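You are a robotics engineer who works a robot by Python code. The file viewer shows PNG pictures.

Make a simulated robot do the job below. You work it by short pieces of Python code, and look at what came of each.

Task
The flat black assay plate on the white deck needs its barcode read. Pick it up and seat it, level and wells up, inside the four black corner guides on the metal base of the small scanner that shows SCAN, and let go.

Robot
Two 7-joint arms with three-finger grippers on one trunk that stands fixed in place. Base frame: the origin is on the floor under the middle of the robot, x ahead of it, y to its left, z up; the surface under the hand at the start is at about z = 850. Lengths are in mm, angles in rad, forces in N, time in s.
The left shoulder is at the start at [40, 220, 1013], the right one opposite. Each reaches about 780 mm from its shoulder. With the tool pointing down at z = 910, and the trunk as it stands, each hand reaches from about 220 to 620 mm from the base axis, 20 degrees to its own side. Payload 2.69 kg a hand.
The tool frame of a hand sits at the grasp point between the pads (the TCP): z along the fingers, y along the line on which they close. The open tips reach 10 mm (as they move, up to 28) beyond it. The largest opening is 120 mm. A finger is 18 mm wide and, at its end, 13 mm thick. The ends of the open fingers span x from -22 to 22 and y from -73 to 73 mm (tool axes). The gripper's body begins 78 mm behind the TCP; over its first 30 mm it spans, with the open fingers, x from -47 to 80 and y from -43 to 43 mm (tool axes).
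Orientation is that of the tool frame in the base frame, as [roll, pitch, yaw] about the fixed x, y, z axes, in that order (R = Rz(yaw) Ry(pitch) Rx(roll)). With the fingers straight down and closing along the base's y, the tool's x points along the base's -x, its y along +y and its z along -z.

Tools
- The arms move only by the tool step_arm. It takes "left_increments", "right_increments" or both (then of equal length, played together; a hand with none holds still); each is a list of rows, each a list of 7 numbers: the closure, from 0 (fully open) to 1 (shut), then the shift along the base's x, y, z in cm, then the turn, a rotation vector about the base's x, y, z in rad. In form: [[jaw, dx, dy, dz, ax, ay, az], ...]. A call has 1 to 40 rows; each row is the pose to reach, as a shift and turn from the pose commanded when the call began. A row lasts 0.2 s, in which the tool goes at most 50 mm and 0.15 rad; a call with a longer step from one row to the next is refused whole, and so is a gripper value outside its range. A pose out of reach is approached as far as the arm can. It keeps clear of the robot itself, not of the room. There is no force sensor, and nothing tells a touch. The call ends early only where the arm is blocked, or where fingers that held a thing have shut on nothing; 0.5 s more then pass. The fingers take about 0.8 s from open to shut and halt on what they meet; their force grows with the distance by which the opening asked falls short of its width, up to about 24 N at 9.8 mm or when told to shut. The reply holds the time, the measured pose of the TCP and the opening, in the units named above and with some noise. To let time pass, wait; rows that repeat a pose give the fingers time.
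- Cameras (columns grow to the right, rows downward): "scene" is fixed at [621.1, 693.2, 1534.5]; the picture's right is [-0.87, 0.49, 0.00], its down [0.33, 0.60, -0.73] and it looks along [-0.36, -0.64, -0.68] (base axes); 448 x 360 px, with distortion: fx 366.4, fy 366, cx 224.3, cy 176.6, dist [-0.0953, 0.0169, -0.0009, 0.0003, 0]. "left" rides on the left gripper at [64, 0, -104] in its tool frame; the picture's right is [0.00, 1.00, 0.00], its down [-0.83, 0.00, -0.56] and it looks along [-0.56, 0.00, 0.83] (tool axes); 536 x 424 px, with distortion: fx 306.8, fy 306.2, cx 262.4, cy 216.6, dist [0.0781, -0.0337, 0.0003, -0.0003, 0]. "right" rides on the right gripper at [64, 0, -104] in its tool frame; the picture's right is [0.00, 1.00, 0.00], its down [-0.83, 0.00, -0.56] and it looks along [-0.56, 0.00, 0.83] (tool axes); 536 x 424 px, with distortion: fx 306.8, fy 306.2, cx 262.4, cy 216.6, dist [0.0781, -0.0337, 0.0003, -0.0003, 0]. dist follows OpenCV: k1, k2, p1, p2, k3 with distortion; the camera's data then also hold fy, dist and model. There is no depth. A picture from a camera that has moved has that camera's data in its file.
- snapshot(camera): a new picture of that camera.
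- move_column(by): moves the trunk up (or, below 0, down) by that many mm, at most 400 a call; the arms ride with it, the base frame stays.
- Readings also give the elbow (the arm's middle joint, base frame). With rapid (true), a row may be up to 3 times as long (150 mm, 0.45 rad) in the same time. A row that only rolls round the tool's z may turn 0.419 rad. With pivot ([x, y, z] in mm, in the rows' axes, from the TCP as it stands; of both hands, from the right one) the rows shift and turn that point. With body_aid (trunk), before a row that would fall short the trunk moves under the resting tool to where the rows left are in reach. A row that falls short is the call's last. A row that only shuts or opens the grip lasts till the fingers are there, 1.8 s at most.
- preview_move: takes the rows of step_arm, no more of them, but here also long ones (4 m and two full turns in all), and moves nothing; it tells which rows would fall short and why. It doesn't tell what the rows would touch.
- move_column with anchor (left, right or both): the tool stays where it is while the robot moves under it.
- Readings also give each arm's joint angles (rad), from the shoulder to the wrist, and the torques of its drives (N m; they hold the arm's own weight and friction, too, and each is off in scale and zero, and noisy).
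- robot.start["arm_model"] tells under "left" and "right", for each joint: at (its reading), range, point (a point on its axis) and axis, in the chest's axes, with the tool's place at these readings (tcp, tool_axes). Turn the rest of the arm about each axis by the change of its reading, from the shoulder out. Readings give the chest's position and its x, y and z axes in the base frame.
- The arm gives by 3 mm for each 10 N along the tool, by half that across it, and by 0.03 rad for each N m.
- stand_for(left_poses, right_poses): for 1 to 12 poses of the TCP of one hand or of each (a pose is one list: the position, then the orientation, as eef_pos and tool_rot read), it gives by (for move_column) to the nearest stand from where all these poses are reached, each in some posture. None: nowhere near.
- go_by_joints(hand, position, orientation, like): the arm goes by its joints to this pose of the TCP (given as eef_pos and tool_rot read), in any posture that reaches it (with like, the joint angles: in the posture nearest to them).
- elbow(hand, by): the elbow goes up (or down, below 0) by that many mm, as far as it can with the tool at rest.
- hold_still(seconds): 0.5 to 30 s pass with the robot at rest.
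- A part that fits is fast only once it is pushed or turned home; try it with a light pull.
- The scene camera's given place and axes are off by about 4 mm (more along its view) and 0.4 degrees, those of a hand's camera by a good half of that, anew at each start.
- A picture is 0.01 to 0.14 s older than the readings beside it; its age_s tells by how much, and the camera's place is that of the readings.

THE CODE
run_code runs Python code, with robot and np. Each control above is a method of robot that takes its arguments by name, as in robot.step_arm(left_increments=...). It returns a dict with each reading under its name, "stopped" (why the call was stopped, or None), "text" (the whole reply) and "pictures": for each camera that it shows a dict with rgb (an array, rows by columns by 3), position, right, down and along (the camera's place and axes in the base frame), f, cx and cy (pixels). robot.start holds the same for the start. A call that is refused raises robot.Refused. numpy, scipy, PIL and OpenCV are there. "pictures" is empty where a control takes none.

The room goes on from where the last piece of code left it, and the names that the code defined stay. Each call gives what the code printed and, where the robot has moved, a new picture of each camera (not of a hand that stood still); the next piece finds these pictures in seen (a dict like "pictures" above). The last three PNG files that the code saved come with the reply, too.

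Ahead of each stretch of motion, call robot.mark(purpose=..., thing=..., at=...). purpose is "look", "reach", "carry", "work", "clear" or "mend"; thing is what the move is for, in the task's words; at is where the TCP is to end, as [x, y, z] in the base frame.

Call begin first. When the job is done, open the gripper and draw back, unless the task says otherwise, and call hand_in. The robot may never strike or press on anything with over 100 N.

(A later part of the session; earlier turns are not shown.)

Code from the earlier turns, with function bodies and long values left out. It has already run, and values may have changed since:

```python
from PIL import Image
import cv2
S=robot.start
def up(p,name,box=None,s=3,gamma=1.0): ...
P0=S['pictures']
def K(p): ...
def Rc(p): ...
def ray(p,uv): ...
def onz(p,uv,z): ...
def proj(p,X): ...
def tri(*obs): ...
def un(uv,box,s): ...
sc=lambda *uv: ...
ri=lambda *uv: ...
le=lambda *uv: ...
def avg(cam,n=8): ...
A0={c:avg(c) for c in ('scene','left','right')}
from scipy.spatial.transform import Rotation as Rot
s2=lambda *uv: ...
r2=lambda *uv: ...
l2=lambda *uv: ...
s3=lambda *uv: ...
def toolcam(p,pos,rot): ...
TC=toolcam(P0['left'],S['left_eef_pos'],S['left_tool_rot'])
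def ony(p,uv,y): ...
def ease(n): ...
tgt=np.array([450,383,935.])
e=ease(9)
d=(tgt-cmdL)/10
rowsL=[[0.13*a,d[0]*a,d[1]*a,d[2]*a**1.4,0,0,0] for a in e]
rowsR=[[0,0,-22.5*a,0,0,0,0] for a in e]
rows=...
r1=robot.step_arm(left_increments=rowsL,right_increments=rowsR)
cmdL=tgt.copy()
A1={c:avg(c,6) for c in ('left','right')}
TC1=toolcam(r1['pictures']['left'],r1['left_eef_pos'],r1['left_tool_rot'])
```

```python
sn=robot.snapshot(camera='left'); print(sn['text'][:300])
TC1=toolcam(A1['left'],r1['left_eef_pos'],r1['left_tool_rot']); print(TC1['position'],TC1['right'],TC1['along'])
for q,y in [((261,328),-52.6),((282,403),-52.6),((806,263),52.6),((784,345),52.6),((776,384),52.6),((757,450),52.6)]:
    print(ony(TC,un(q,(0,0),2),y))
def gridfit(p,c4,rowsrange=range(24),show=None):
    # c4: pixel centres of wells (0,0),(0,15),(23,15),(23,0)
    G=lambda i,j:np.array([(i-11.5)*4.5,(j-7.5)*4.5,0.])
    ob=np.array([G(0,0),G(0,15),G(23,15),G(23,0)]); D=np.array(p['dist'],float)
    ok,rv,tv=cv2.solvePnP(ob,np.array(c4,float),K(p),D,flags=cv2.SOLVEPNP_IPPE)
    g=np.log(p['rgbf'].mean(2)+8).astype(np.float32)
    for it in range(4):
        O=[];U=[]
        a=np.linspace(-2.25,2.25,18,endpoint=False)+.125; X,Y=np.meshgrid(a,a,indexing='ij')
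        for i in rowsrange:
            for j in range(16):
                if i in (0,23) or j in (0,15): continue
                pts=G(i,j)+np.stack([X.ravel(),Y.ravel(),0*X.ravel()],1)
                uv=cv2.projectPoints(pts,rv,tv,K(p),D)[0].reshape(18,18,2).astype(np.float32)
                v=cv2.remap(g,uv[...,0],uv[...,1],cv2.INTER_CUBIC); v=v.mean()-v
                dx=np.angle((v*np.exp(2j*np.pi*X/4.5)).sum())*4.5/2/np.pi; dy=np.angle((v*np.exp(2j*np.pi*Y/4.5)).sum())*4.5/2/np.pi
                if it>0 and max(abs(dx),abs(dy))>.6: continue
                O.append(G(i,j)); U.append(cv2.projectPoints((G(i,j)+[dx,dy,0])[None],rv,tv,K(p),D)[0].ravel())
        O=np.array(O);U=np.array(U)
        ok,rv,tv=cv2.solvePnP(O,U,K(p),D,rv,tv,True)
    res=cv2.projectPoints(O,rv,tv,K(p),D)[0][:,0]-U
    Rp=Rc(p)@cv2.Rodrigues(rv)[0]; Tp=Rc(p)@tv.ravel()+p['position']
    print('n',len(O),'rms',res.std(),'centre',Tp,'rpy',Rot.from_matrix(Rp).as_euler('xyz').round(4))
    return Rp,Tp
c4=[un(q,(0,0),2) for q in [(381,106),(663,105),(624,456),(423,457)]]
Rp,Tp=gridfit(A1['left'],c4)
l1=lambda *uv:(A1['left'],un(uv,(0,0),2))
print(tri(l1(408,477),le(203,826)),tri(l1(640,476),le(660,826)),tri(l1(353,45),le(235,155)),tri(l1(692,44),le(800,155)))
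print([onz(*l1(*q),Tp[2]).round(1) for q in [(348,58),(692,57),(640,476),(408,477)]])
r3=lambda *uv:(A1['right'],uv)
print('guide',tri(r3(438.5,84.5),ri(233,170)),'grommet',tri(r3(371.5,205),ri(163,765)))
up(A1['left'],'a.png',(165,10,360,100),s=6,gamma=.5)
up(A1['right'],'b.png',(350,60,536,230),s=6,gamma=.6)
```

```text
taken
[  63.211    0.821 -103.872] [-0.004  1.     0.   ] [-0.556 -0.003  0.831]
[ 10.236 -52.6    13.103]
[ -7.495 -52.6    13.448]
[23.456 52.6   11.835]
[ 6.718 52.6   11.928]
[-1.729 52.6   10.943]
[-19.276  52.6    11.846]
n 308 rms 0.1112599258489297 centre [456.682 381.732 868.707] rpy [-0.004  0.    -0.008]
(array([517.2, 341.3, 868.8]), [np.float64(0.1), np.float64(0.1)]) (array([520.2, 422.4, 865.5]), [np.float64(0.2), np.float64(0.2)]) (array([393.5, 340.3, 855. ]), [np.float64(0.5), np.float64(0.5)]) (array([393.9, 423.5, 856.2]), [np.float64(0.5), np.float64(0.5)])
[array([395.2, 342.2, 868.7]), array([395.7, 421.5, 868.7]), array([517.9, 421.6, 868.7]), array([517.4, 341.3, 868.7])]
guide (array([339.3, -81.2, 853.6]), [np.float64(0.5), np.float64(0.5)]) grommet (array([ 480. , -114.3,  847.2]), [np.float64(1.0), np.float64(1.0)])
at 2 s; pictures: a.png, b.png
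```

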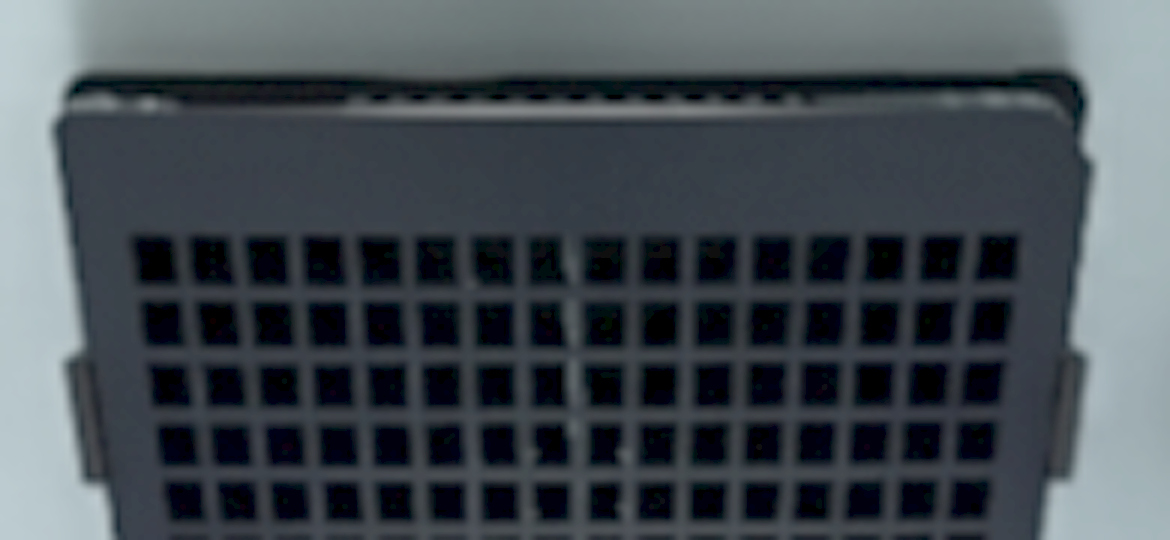

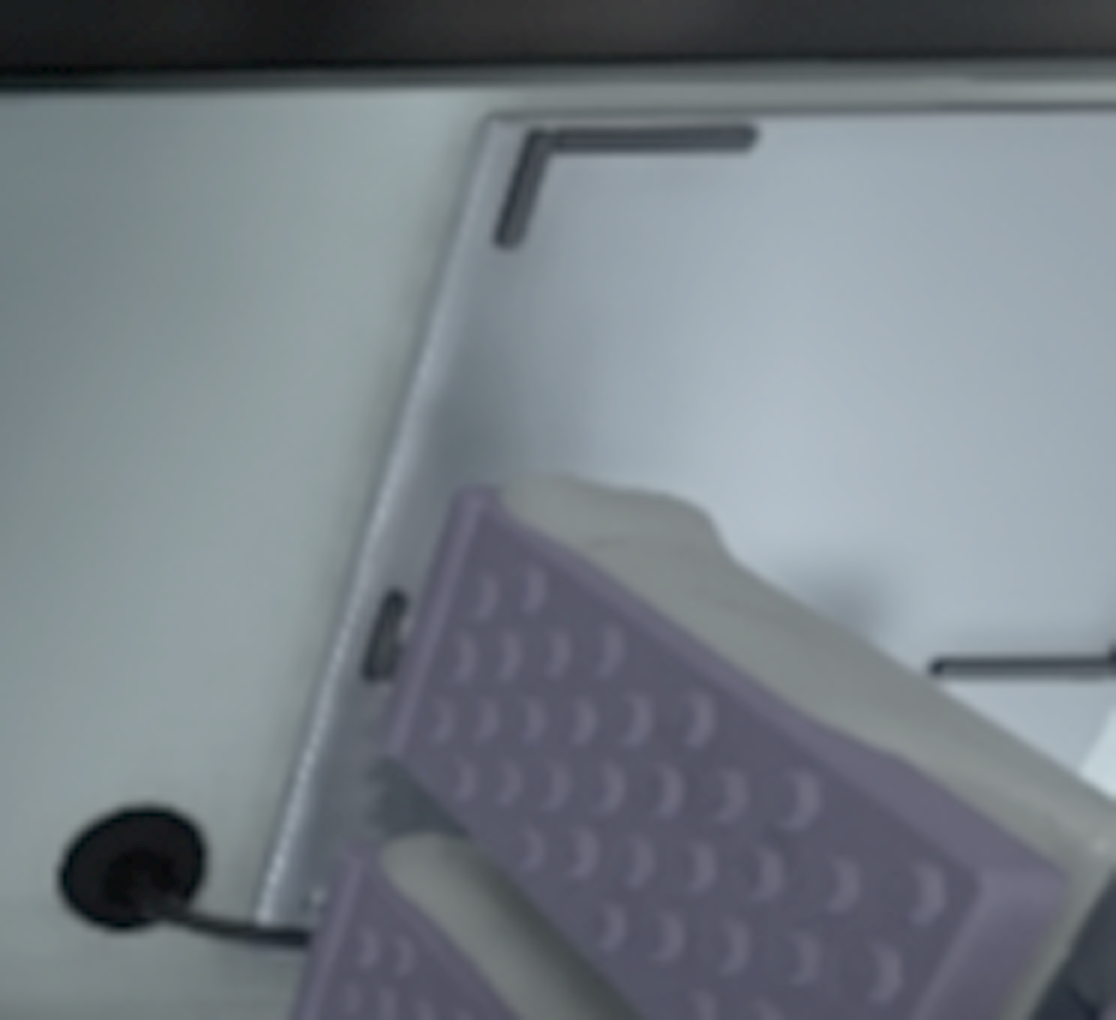

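```python
tgt=np.array([449.2,382.6,877.3])
robot.mark(purpose='reach',thing='flat black assay plate',at=tgt.tolist())
d=(tgt-cmdL)/10
rows=[[0.13+0.05*a,*(d*a),0,0,0] for a in ease(6)]+[[0.45,*d,0,0,0]]
r2=robot.step_arm(left_increments=rows); cmdL=tgt.copy()
print(r2['text'])
A2=avg('left',6)
up(A2,'a.png',s=2,gamma=.55)
```

```text
time: 4.3
left_eef_pos: [450.0, 381.7, 876.9]
left_tool_rot: [-3.139, -0.001, -3.138]
left_grip_width: 66.1
left_joint angles: [2.442, 1.054, 1.141, 1.501, 1.812, 1.6, -2.738]
left_joint torques: [10.73, -4.32, 5.11, -1.85, -0.37, -0.02, -0.04]
left_elbow: [192.2, 463.0, 1085.1]
right_eef_pos: [340.8, -251.5, 1077.9]
right_tool_rot: [-3.141, 0.001, -3.141]
right_grip_width: 119.8
right_joint angles: [2.936, 0.85, 1.241, 1.684, -0.88, -1.932, 0.855]
right_joint torques: [9.44, -5.47, 5.5, -3.0, 0.09, -0.01, -0.01]
right_elbow: [163.8, -421.8, 1186.1]
left joints allow a turn about the tool's z of: [0.175, -5.76]
trunk travel left (down, up): [-380.0, 58.0]
chest position: [22.2, -0.2, 1020.0]
chest axes: [[0.9316, 0.0001, -0.3635], [0.0, 1.0, 0.0003], [0.3635, -0.0003, 0.9316]]
left [386.8 382.7 980.7] [0. 0. 0.] [ 0.555 -0.    -0.832] [0. 0. 0.]
at 4 s; pictures: scene, left, a.png
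```

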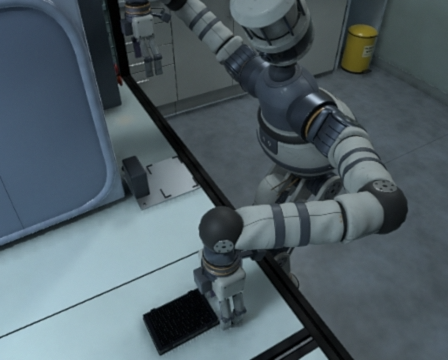

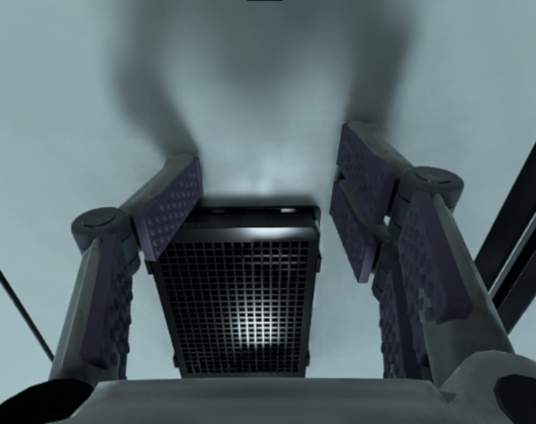

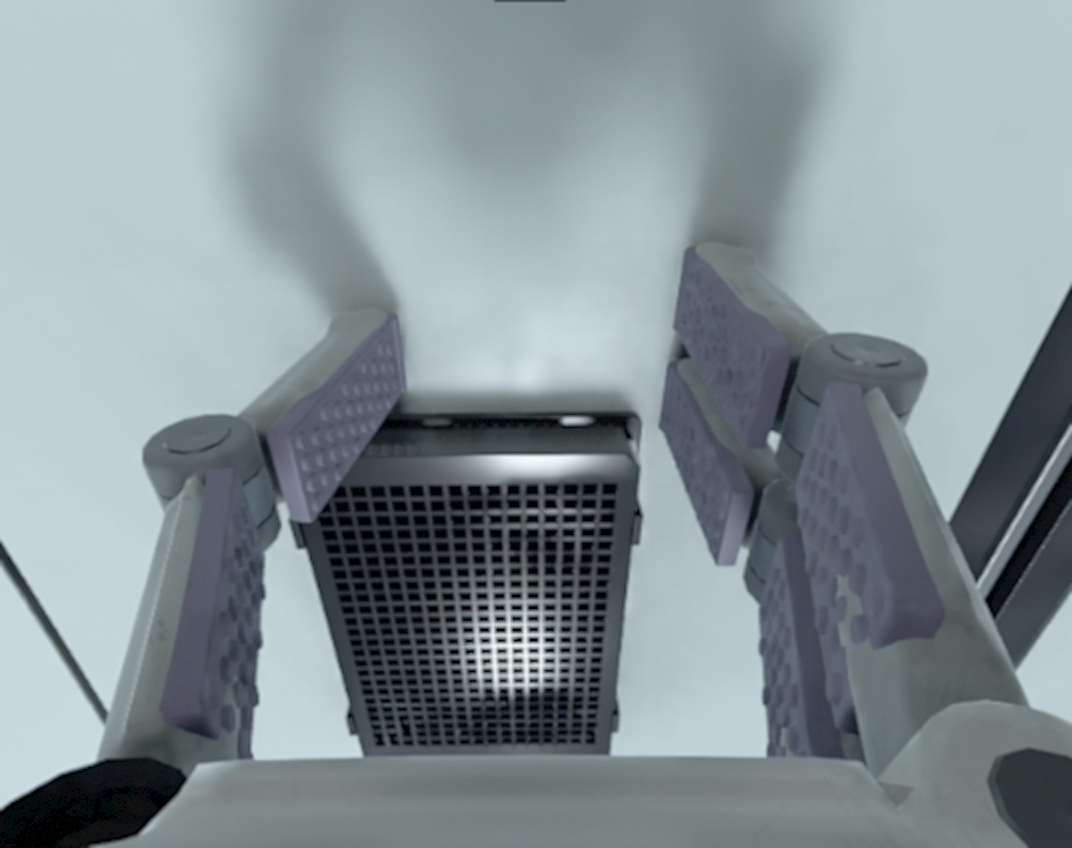

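```python
c4=[un(q,(0,0),2) for q in [(322,492),(609,490),(596,741),(377,742)]]
Rp2,Tp2=gridfit(A2,c4,range(3,23))
for q,y in [((397,317),-33.05),((407,390),-33.05),((686,249),33.05),((674,328),33.05),((668,365),33.05),((659,427),33.05)]:
    print(ony(TC,un(q,(0,0),2),y))
B=avg('scene',4); up(B,'a.png',(130,240,280,360),s=7,gamma=.6)
A2b=avg('left',2); gridfit(A2b,c4,range(3,23))
l1=lambda *uv:(A2,un(uv,(0,0),2))
o,dd=ray(*l1(520,413)); x=Tp2[0]-63.9; print('flange bottom',o+dd*(x-o[0])/dd[0])
up(A2,'b.png',(130,180,350,390),s=5,gamma=.55)
```

```text
n 273 rms 0.20298010990743393 centre [529.163 369.082 868.645] rpy [-0.     0.     0.013]
[ -2.1   -33.05   47.911]
[-24.205 -33.05   48.396]
[22.868 33.05  23.212]
[ 5.539 33.05  23.381]
[-3.832 33.05  23.887]
[-20.922  33.05   23.981]
scene [ 621.1  693.2 1534.5] [0. 0. 0.] [-0.356 -0.639 -0.682] [0. 0. 0.]
left [386.8 382.7 980.7] [0. 0. 0.] [ 0.555 -0.    -0.832] [0. 0. 0.]
n 273 rms 0.20414154841180523 centre [529.161 369.082 868.647] rpy [-0.     0.     0.013]
flange bottom [465.263 381.352 854.102]
at 4 s; pictures: a.png, b.png
```

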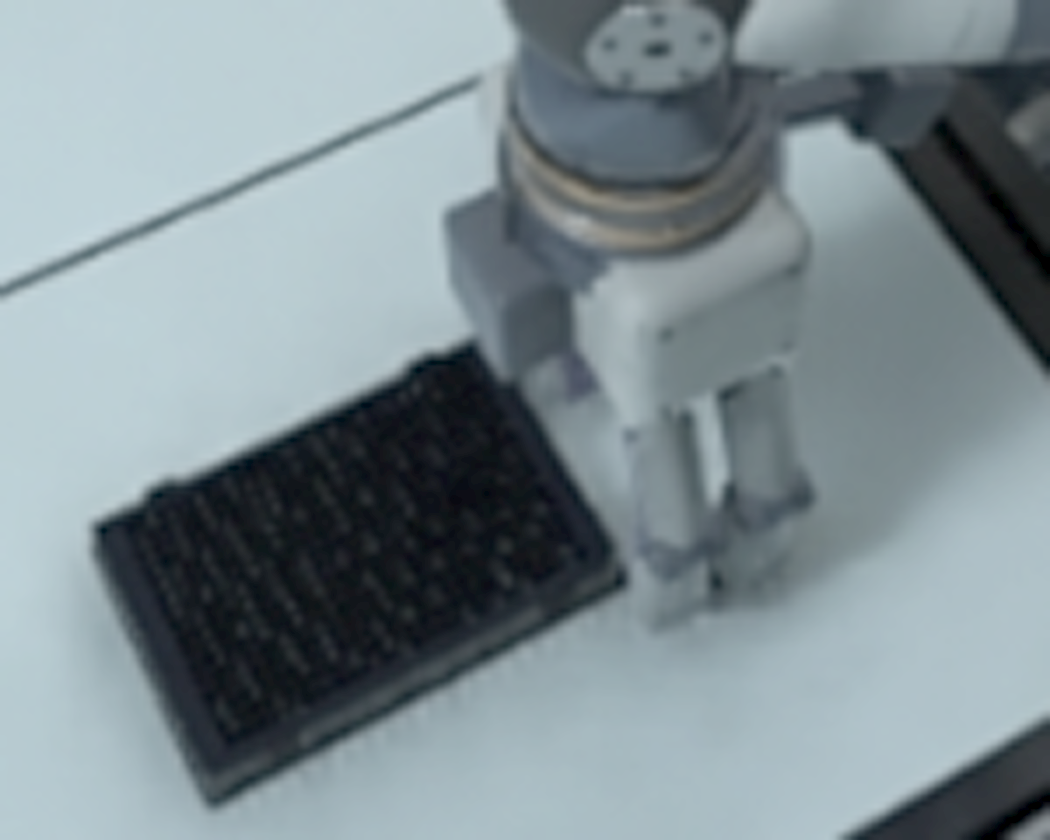

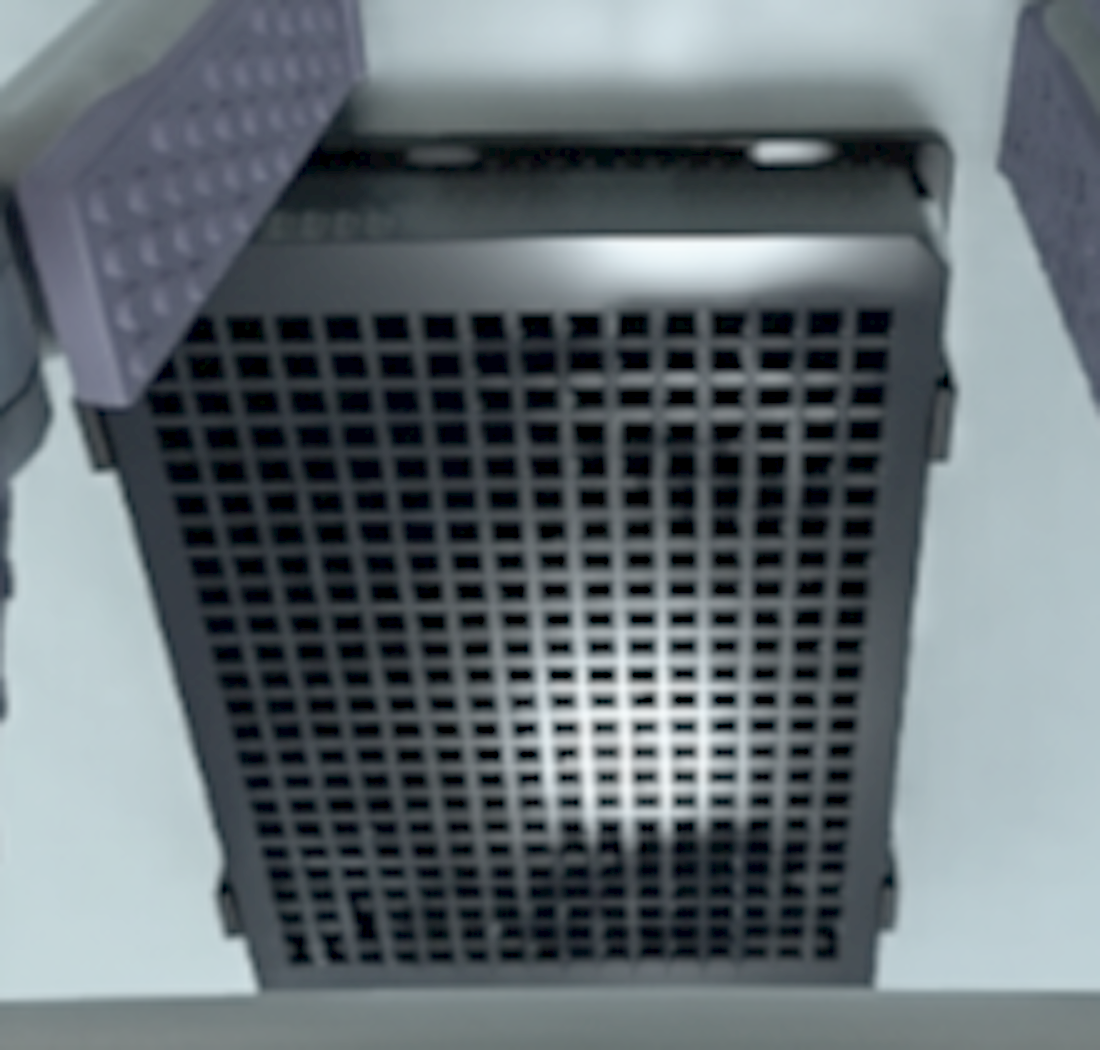

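```python
up(A2,'a.png',(60,130,230,310),s=6,gamma=.55)
up(A2,'b.png',(310,110,480,290),s=6,gamma=.55)
up(A1['left'],'c.png',(0,130,170,310),s=6,gamma=.55)
```

```text
at 4 s; pictures: a.png, b.png, c.png
```

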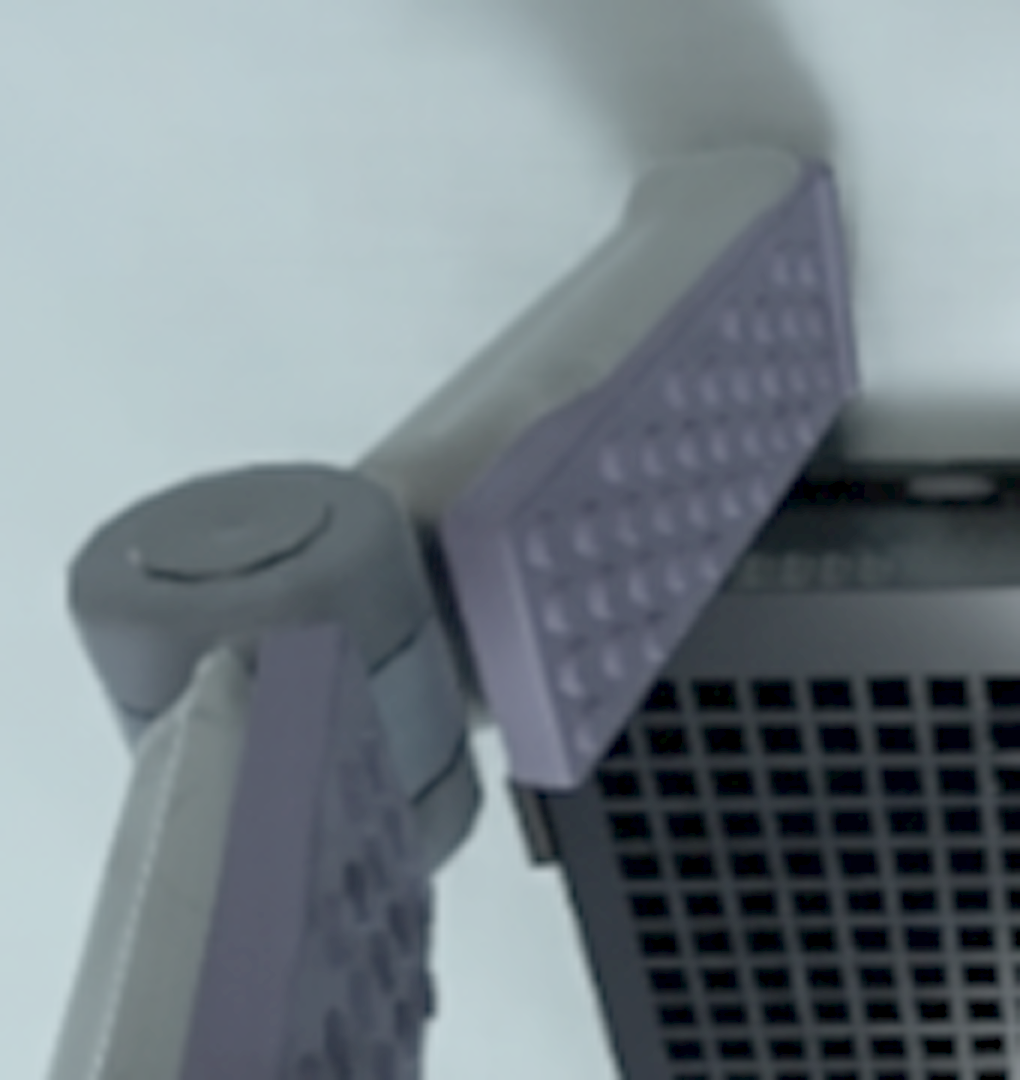

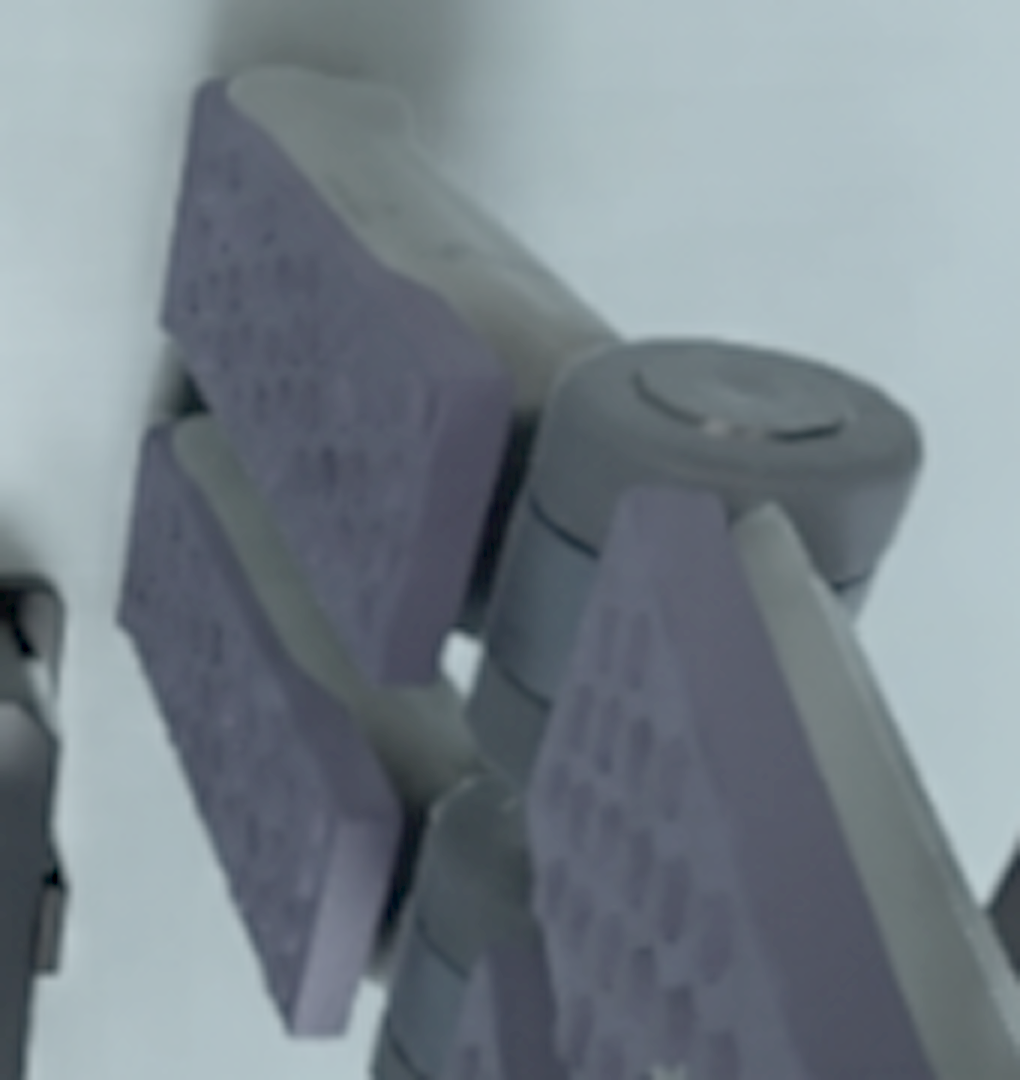

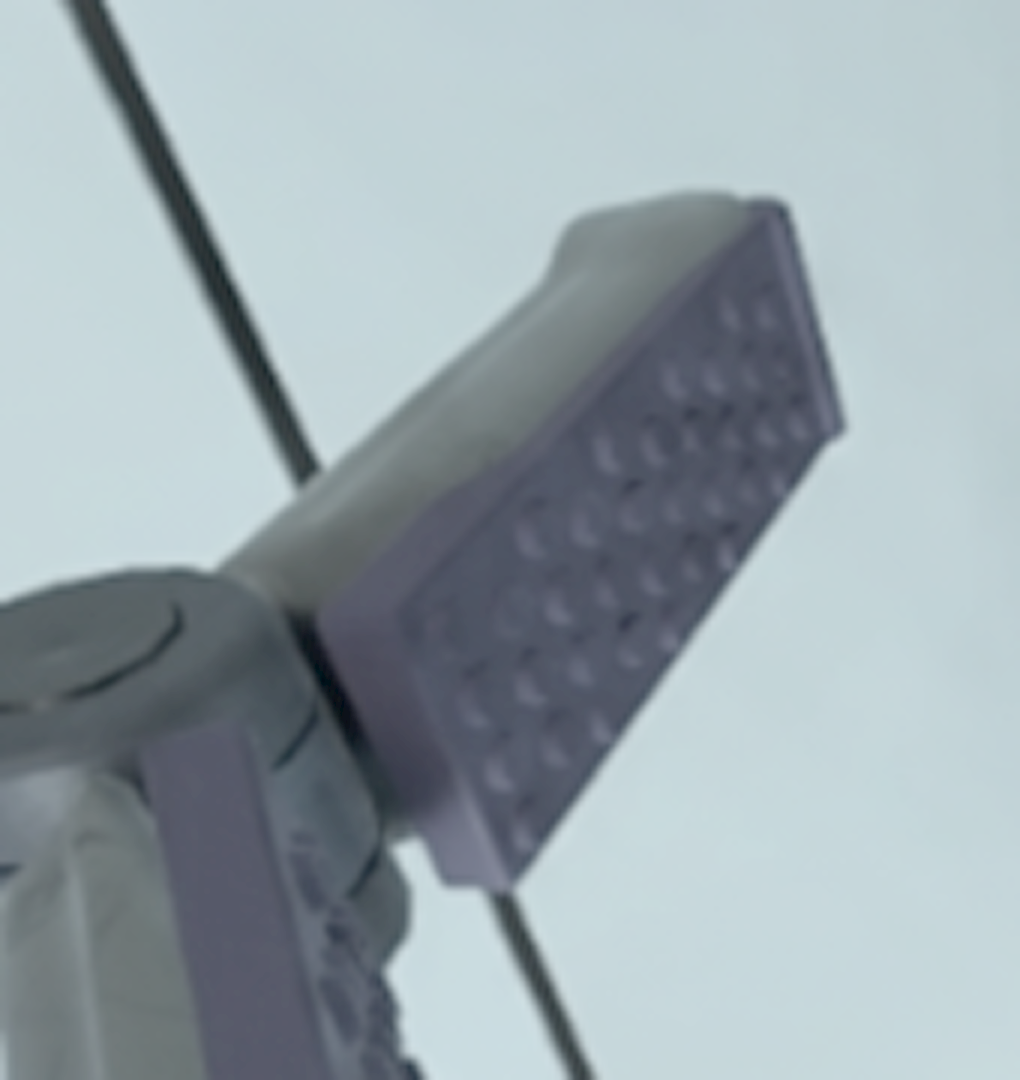

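```python
def onx(p,uv,x):
    o,d=ray(p,uv); return o+d*(x-o[0])/d[0]
print('single 105',[onx(TC,un(q,(0,130),6),x).round(1) for q,x in [((782,203),10.2),((846,430),-7.4),((510,890),-7.4)]])
print('single 66',[onx(TC,un(q,(60,130),6),x).round(1) for q,x in [((830,168),10.2),((861,392),-7.4),((578,785),-7.4)]])
print('pair 66',[onx(TC,un(q,(310,110),6),x).round(1) for q,x in [((198,88),23.3),((162,325),6.6),((378,684),6.6),((118,620),-19.3),((292,1035),-19.3)]])
print('pair 105',[onx(TC,un(q,(0,0),2),x).round(1) for q,x in [((806,263),23.3),((784,345),6.6),((918,490),6.6),((757,450),-19.3),((860,611),-19.3)]])
g=np.array([521.7,369.6,877.3]); d=(g-cmdL)/10; n=(np.array([385,-24,880])-cmdL)/10
rows=[[0.1,0,-1.3,2,0,0,0],[0.15,*d,0,0,0.013],[0.45,d[0],d[1],5,0,0,0.013],[0.45,n[0],n[1],5,0,0,np.pi/2],[0.45,*n,0,0,np.pi/2]]
print(robot.preview_move(left_increments=rows)['text'])
```

```text
single 105 [array([ 10.2, -52.9,  13.5]), array([ -7.4, -52.6,  13.3]), array([ -7.4, -54.4, -32.6])]
single 66 [array([ 10.2, -26.9,  19.7]), array([ -7.4, -26.5,  18.8]), array([ -7.4, -35.1, -25. ])]
pair 66 [array([23.3, 32.6, 21.8]), array([ 6.6, 32.4, 21. ]), array([  6.6,  34.5, -23.9]), array([-19.3,  32.5,  21.8]), array([-19.3,  34.5, -23.5])]
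pair 105 [array([23.3, 52.8, 12.3]), array([ 6.6, 52.7, 12.2]), array([  6.6,  54.9, -34.2]), array([-19.3,  52.6,  11.9]), array([-19.3,  54.8, -33.5])]
every row is in reach
at 4 s; pictures: scene
```

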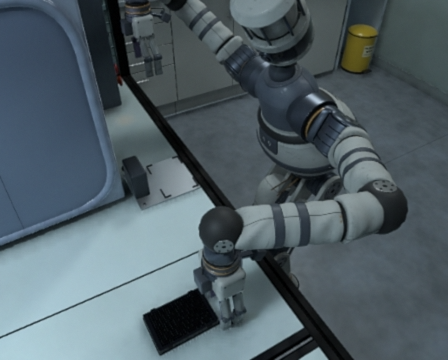

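```python
g=np.array([522.5,369.6,878.3]); d=(g-cmdL)/10
robot.mark(purpose='mend',thing='flat black assay plate',at=g.tolist())
yawL=0.012
prof=[(0,0.7),(0,1.6),(0.08,2.1),(0.3,2.3),(0.6,2.2),(0.85,1.7),(0.98,0.8),(1,d[2])]
rows=[[0.15,d[0]*a,d[1]*min(1,a*1.3),z,0,0,yawL*a] for a,z in prof]
r3=robot.step_arm(left_increments=rows); cmdL=g.copy()
print(r3['text'])
A3=avg('left',4)
up(A3,'a.png',s=2,gamma=.55)
```

```text
time: 6.4
left_eef_pos: [522.7, 368.4, 876.6]
left_tool_rot: [3.14, -0.003, -3.132]
left_grip_width: 102.1
left_joint angles: [2.318, 0.771, 1.164, 1.059, 1.869, 1.585, -2.896]
left_joint torques: [15.37, -2.44, 5.0, -2.06, -0.12, -0.08, -0.02]
left_elbow: [255.5, 406.6, 1084.5]
right_eef_pos: [341.0, -251.2, 1078.1]
right_tool_rot: [-3.141, 0.001, -3.141]
right_grip_width: 119.8
right_joint angles: [2.936, 0.85, 1.239, 1.684, -0.88, -1.932, 0.855]
right_joint torques: [8.88, -4.71, 5.47, -3.22, 0.08, 0.0, -0.02]
right_elbow: [163.8, -421.8, 1186.1]
left joints allow a turn about the tool's z of: [0.0, -6.283]
trunk travel left (down, up): [-380.0, 58.0]
chest position: [22.4, 0.1, 1020.1]
chest axes: [[0.9316, 0.0, -0.3634], [0.0, 1.0, 0.0], [0.3634, 0.0, 0.9316]]
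left [459.9 369.  980.3] [0. 0. 0.] [ 0.554  0.004 -0.832] [0. 0. 0.]
at 6 s; pictures: scene, left, a.png
```

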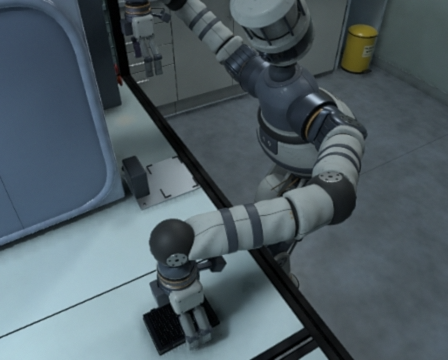

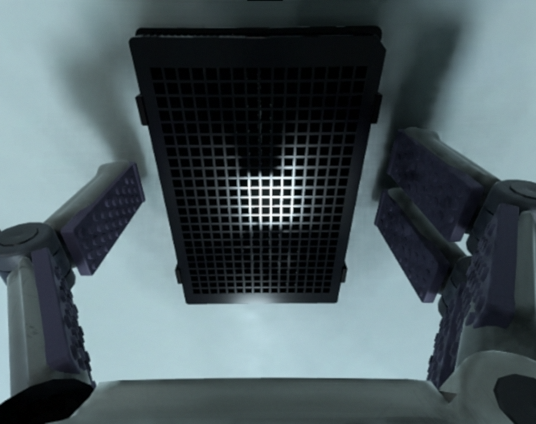

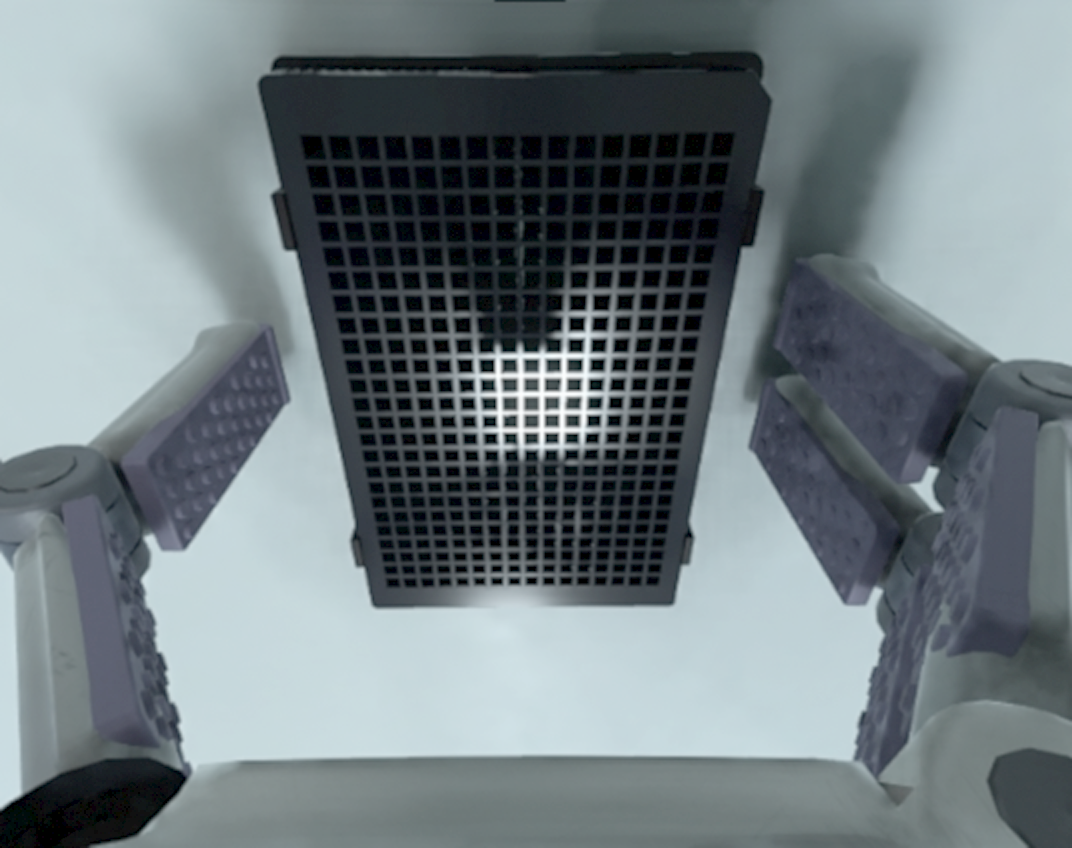

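```python
c4=[un(q,(0,0),2) for q in [(313,147),(722,144),(652,581),(393,583)]]
Rp3,Tp3=gridfit(A3,c4,range(2,23))
print('rel cam',Tp3-A3['position'])
def intool(p):
    q=dict(TC); q['rgb']=p['rgb']; q['rgbf']=p['rgbf']; return q
gridfit(intool(A3),c4,range(2,23))
```

```text
n 291 rms 0.2296349668461745 centre [529.16  368.552 867.958] rpy [-0.004  0.002  0.012]
rel cam [  69.26    -0.448 -112.342]
n 291 rms 0.2296349668461745 centre [-7.659 -0.72   9.751] rpy [3.137 0.001 3.139]
at 6 s; pictures: none, as the robot has not moved
```

```python
robot.mark(purpose='reach',thing='flat black assay plate',at=cmdL.tolist())
r4=robot.step_arm(left_increments=[[0.45,0,0,0,0,0,0]])
print(r4['text'])
A4=avg('left',4)
up(A4,'a.png',s=2,gamma=.55)
```

```text
time: 7.7
left_eef_pos: [522.5, 368.3, 877.7]
left_tool_rot: [3.14, -0.003, -3.132]
left_grip_width: 81.2
left_joint angles: [2.32, 0.771, 1.164, 1.058, 1.869, 1.587, -2.896]
left_joint torques: [14.84, -2.76, 4.9, -1.81, -0.07, -0.1, -0.02]
left_elbow: [256.3, 408.8, 1084.9]
right_eef_pos: [341.0, -251.2, 1077.9]
right_tool_rot: [-3.141, 0.001, -3.141]
right_grip_width: 119.8
right_joint angles: [2.936, 0.85, 1.239, 1.684, -0.88, -1.932, 0.855]
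right_joint torques: [9.08, -5.04, 5.36, -3.02, 0.07, -0.03, 0.0]
right_elbow: [163.8, -421.8, 1186.1]
left joints allow a turn about the tool's z of: [0.0, -6.283]
trunk travel left (down, up): [-380.0, 58.0]
chest position: [22.4, 0.1, 1020.2]
chest axes: [[0.9317, 0.0, -0.3633], [0.0, 1.0, 0.0], [0.3633, 0.0, 0.9317]]
left [459.9 367.8 981.6] [0. 0. 0.] [ 0.554  0.005 -0.832] [0. 0. 0.]
at 8 s; pictures: scene, left, a.png
```

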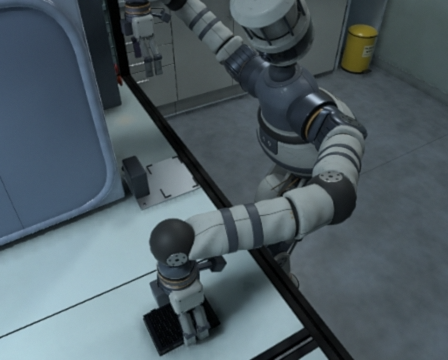

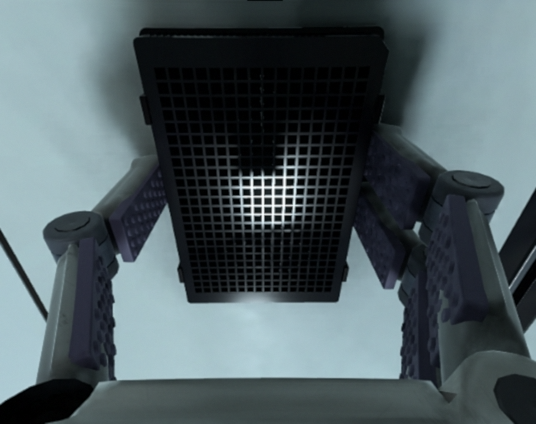

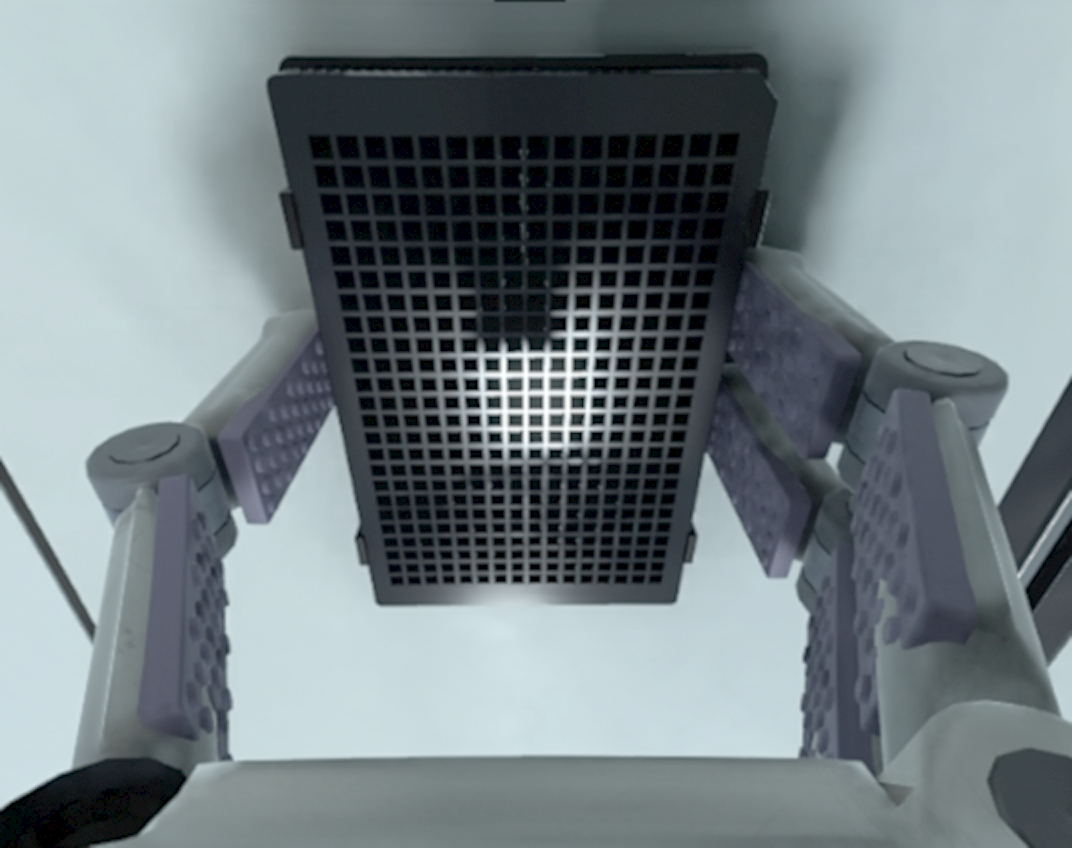

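```python
c4h=[un(q,(0,0),2) for q in [(321,148),(728,145),(655,579),(397,581)]]
Rh,Th=gridfit(intool(A4),c4h,range(2,23))
def ss(t,a,b):
    u=np.clip((t-a)/(b-a),0,1); return u*u*(3-2*u)
hov=np.array([385.3,-23.5,906.]); D=hov-cmdL; N=22; rows=[]
for i in range(1,N+1):
    z=62*ss(i,0,6)+(D[2]-62)*ss(i,15,N)
    rows.append([0.45,D[0]/10*ss(i,2,16),D[1]/10*ss(i,2,N),z/10,0,0,(np.pi/2-yawL)*ss(i,1.5,18)])
rows=np.array(rows); print(np.abs(np.diff(rows,axis=0)).max(0))
pv=robot.preview_move(left_increments=rows.tolist())['text']; print(pv)
if 'every row is in reach' in pv:
    robot.mark(purpose='carry',thing='flat black assay plate',at=hov.tolist())
    r5=robot.step_arm(left_increments=rows.tolist()); cmdL=hov.copy(); yawL=np.pi/2
    print(r5['text'])
    A5=avg('left',6); up(A5,'a.png',s=2,gamma=.55)
```

```text
n 292 rms 0.22805358378088425 centre [-7.791  0.254 10.471] rpy [3.137 0.001 3.141]
[0.    1.46  2.938 1.493 0.    0.    0.141]
every row is in reach
time: 12.6
left_eef_pos: [384.8, -24.3, 905.2]
left_tool_rot: [3.14, -0.001, -1.57]
left_grip_width: 81.2
left_joint angles: [2.567, 0.096, 1.192, 1.564, 2.218, 1.325, -0.309]
left_joint torques: [12.19, 2.68, 4.95, -4.16, 0.04, 0.07, -0.09]
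left_elbow: [286.9, 222.4, 1174.4]
right_eef_pos: [341.0, -251.2, 1078.0]
right_tool_rot: [-3.141, 0.001, -3.141]
right_grip_width: 119.8
right_joint angles: [2.936, 0.85, 1.239, 1.684, -0.88, -1.932, 0.853]
right_joint torques: [9.09, -4.75, 5.46, -3.28, 0.08, -0.02, 0.0]
right_elbow: [163.8, -421.8, 1186.1]
left joints allow a turn about the tool's z of: [2.793, -3.665]
trunk travel left (down, up): [-380.0, 58.0]
chest position: [22.4, 0.1, 1020.1]
chest axes: [[0.9316, 0.0, -0.3634], [0.0, 1.0, 0.0], [0.3634, 0.0, 0.9316]]
left [ 385.8  -86.3 1009.6] [0. 0. 0.] [ 0.001  0.556 -0.832] [0. 0. 0.]
at 13 s; pictures: scene, left, a.png
```

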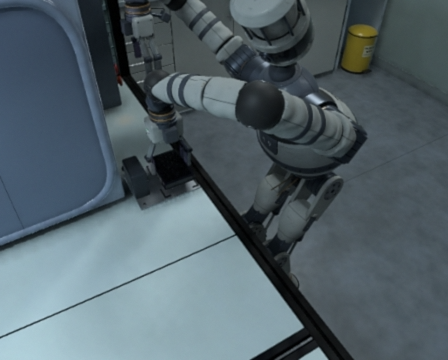

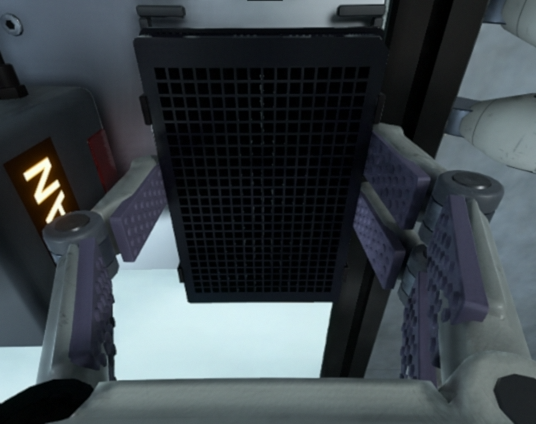

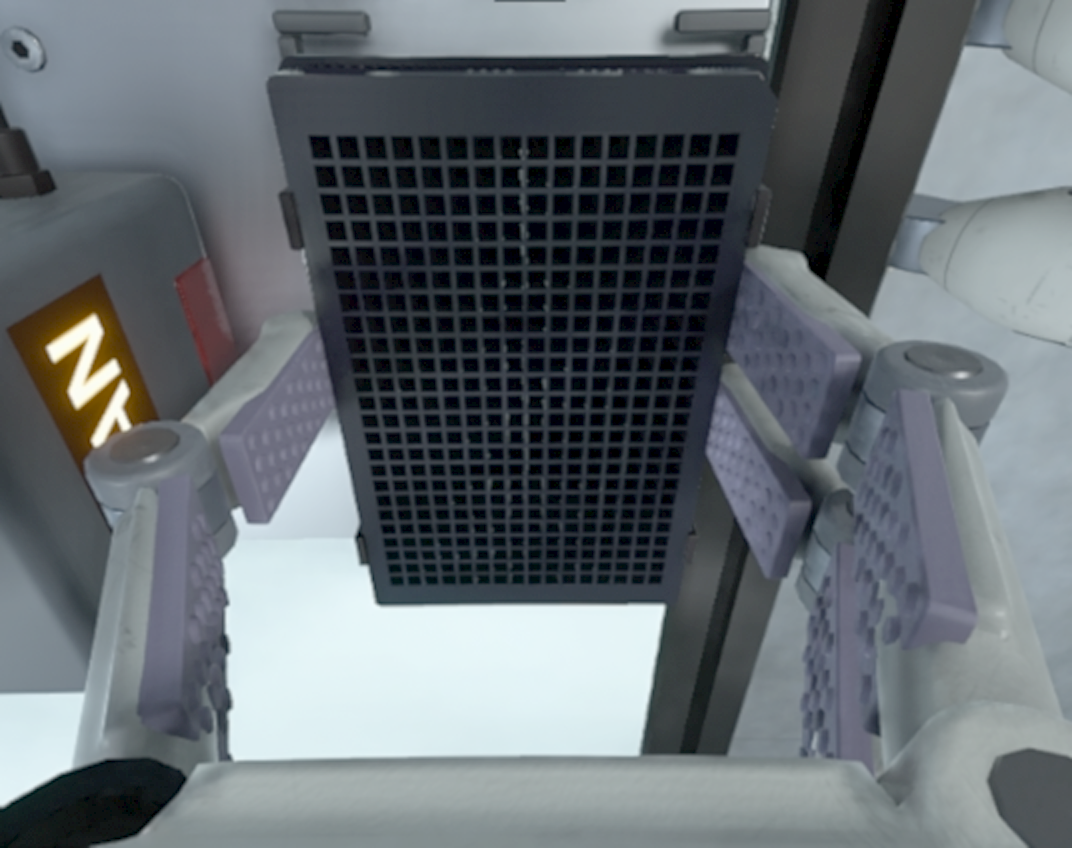

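```python
Rp5,Tp5=gridfit(A5,c4h,range(1,23)); gridfit(intool(A5),c4h,range(1,23))
im=np.vstack([cv2.resize(A5['rgb'][0:45,125:205],None,fx=12,fy=12,interpolation=cv2.INTER_CUBIC),cv2.resize(A5['rgb'][0:45,320:400],None,fx=12,fy=12,interpolation=cv2.INTER_CUBIC)])
Image.fromarray((255*(im/255.)**.55).astype(np.uint8)).save('a.png')
def ortho(p,x0,x1,y0,y1,z,s=6,gamma=.6):
    xs=x0+np.arange(int((x1-x0)*s))/s; ys=y0+np.arange(int((y1-y0)*s))/s
    X,Y=np.meshgrid(xs,ys,indexing='ij')
    c=(np.stack([X.ravel(),Y.ravel(),0*X.ravel()+z],1)-p['position'])@Rc(p)
    a=c[:,0]/c[:,2];b=c[:,1]/c[:,2];r=a*a+b*b;k1,k2,p1,p2,_=p['dist'];f=1+k1*r+k2*r*r
    u=(a*f+2*p1*a*b+p2*(r+2*a*a))*p['f']+p['cx'];v=(b*f+p1*(r+2*b*b)+2*p2*a*b)*p['fy']+p['cy']
    im=cv2.remap(p['rgb'],u.reshape(X.shape).astype(np.float32),v.reshape(X.shape).astype(np.float32),cv2.INTER_CUBIC)
    return (255*(im/255.)**gamma).astype(np.uint8)
Image.fromarray(ortho(A0['right'],320,510,-100,70,853.5)).save('b.png')
R5=avg('right',4); up(R5,'c.png',(380,50,536,220),s=6,gamma=.55)
```

```text
n 308 rms 0.1560908748533936 centre [385.981 -16.522 896.303] rpy [-0.004 -0.003  1.57 ]
n 308 rms 0.1560908748533936 centre [-8.019  0.25  10.81 ] rpy [ 3.137  0.004 -3.142]
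right [ 277.  -251.6 1179.2] [0. 0. 0.] [ 0.554  0.001 -0.832] [0. 0. 0.]
at 13 s; pictures: a.png, b.png, c.png
```

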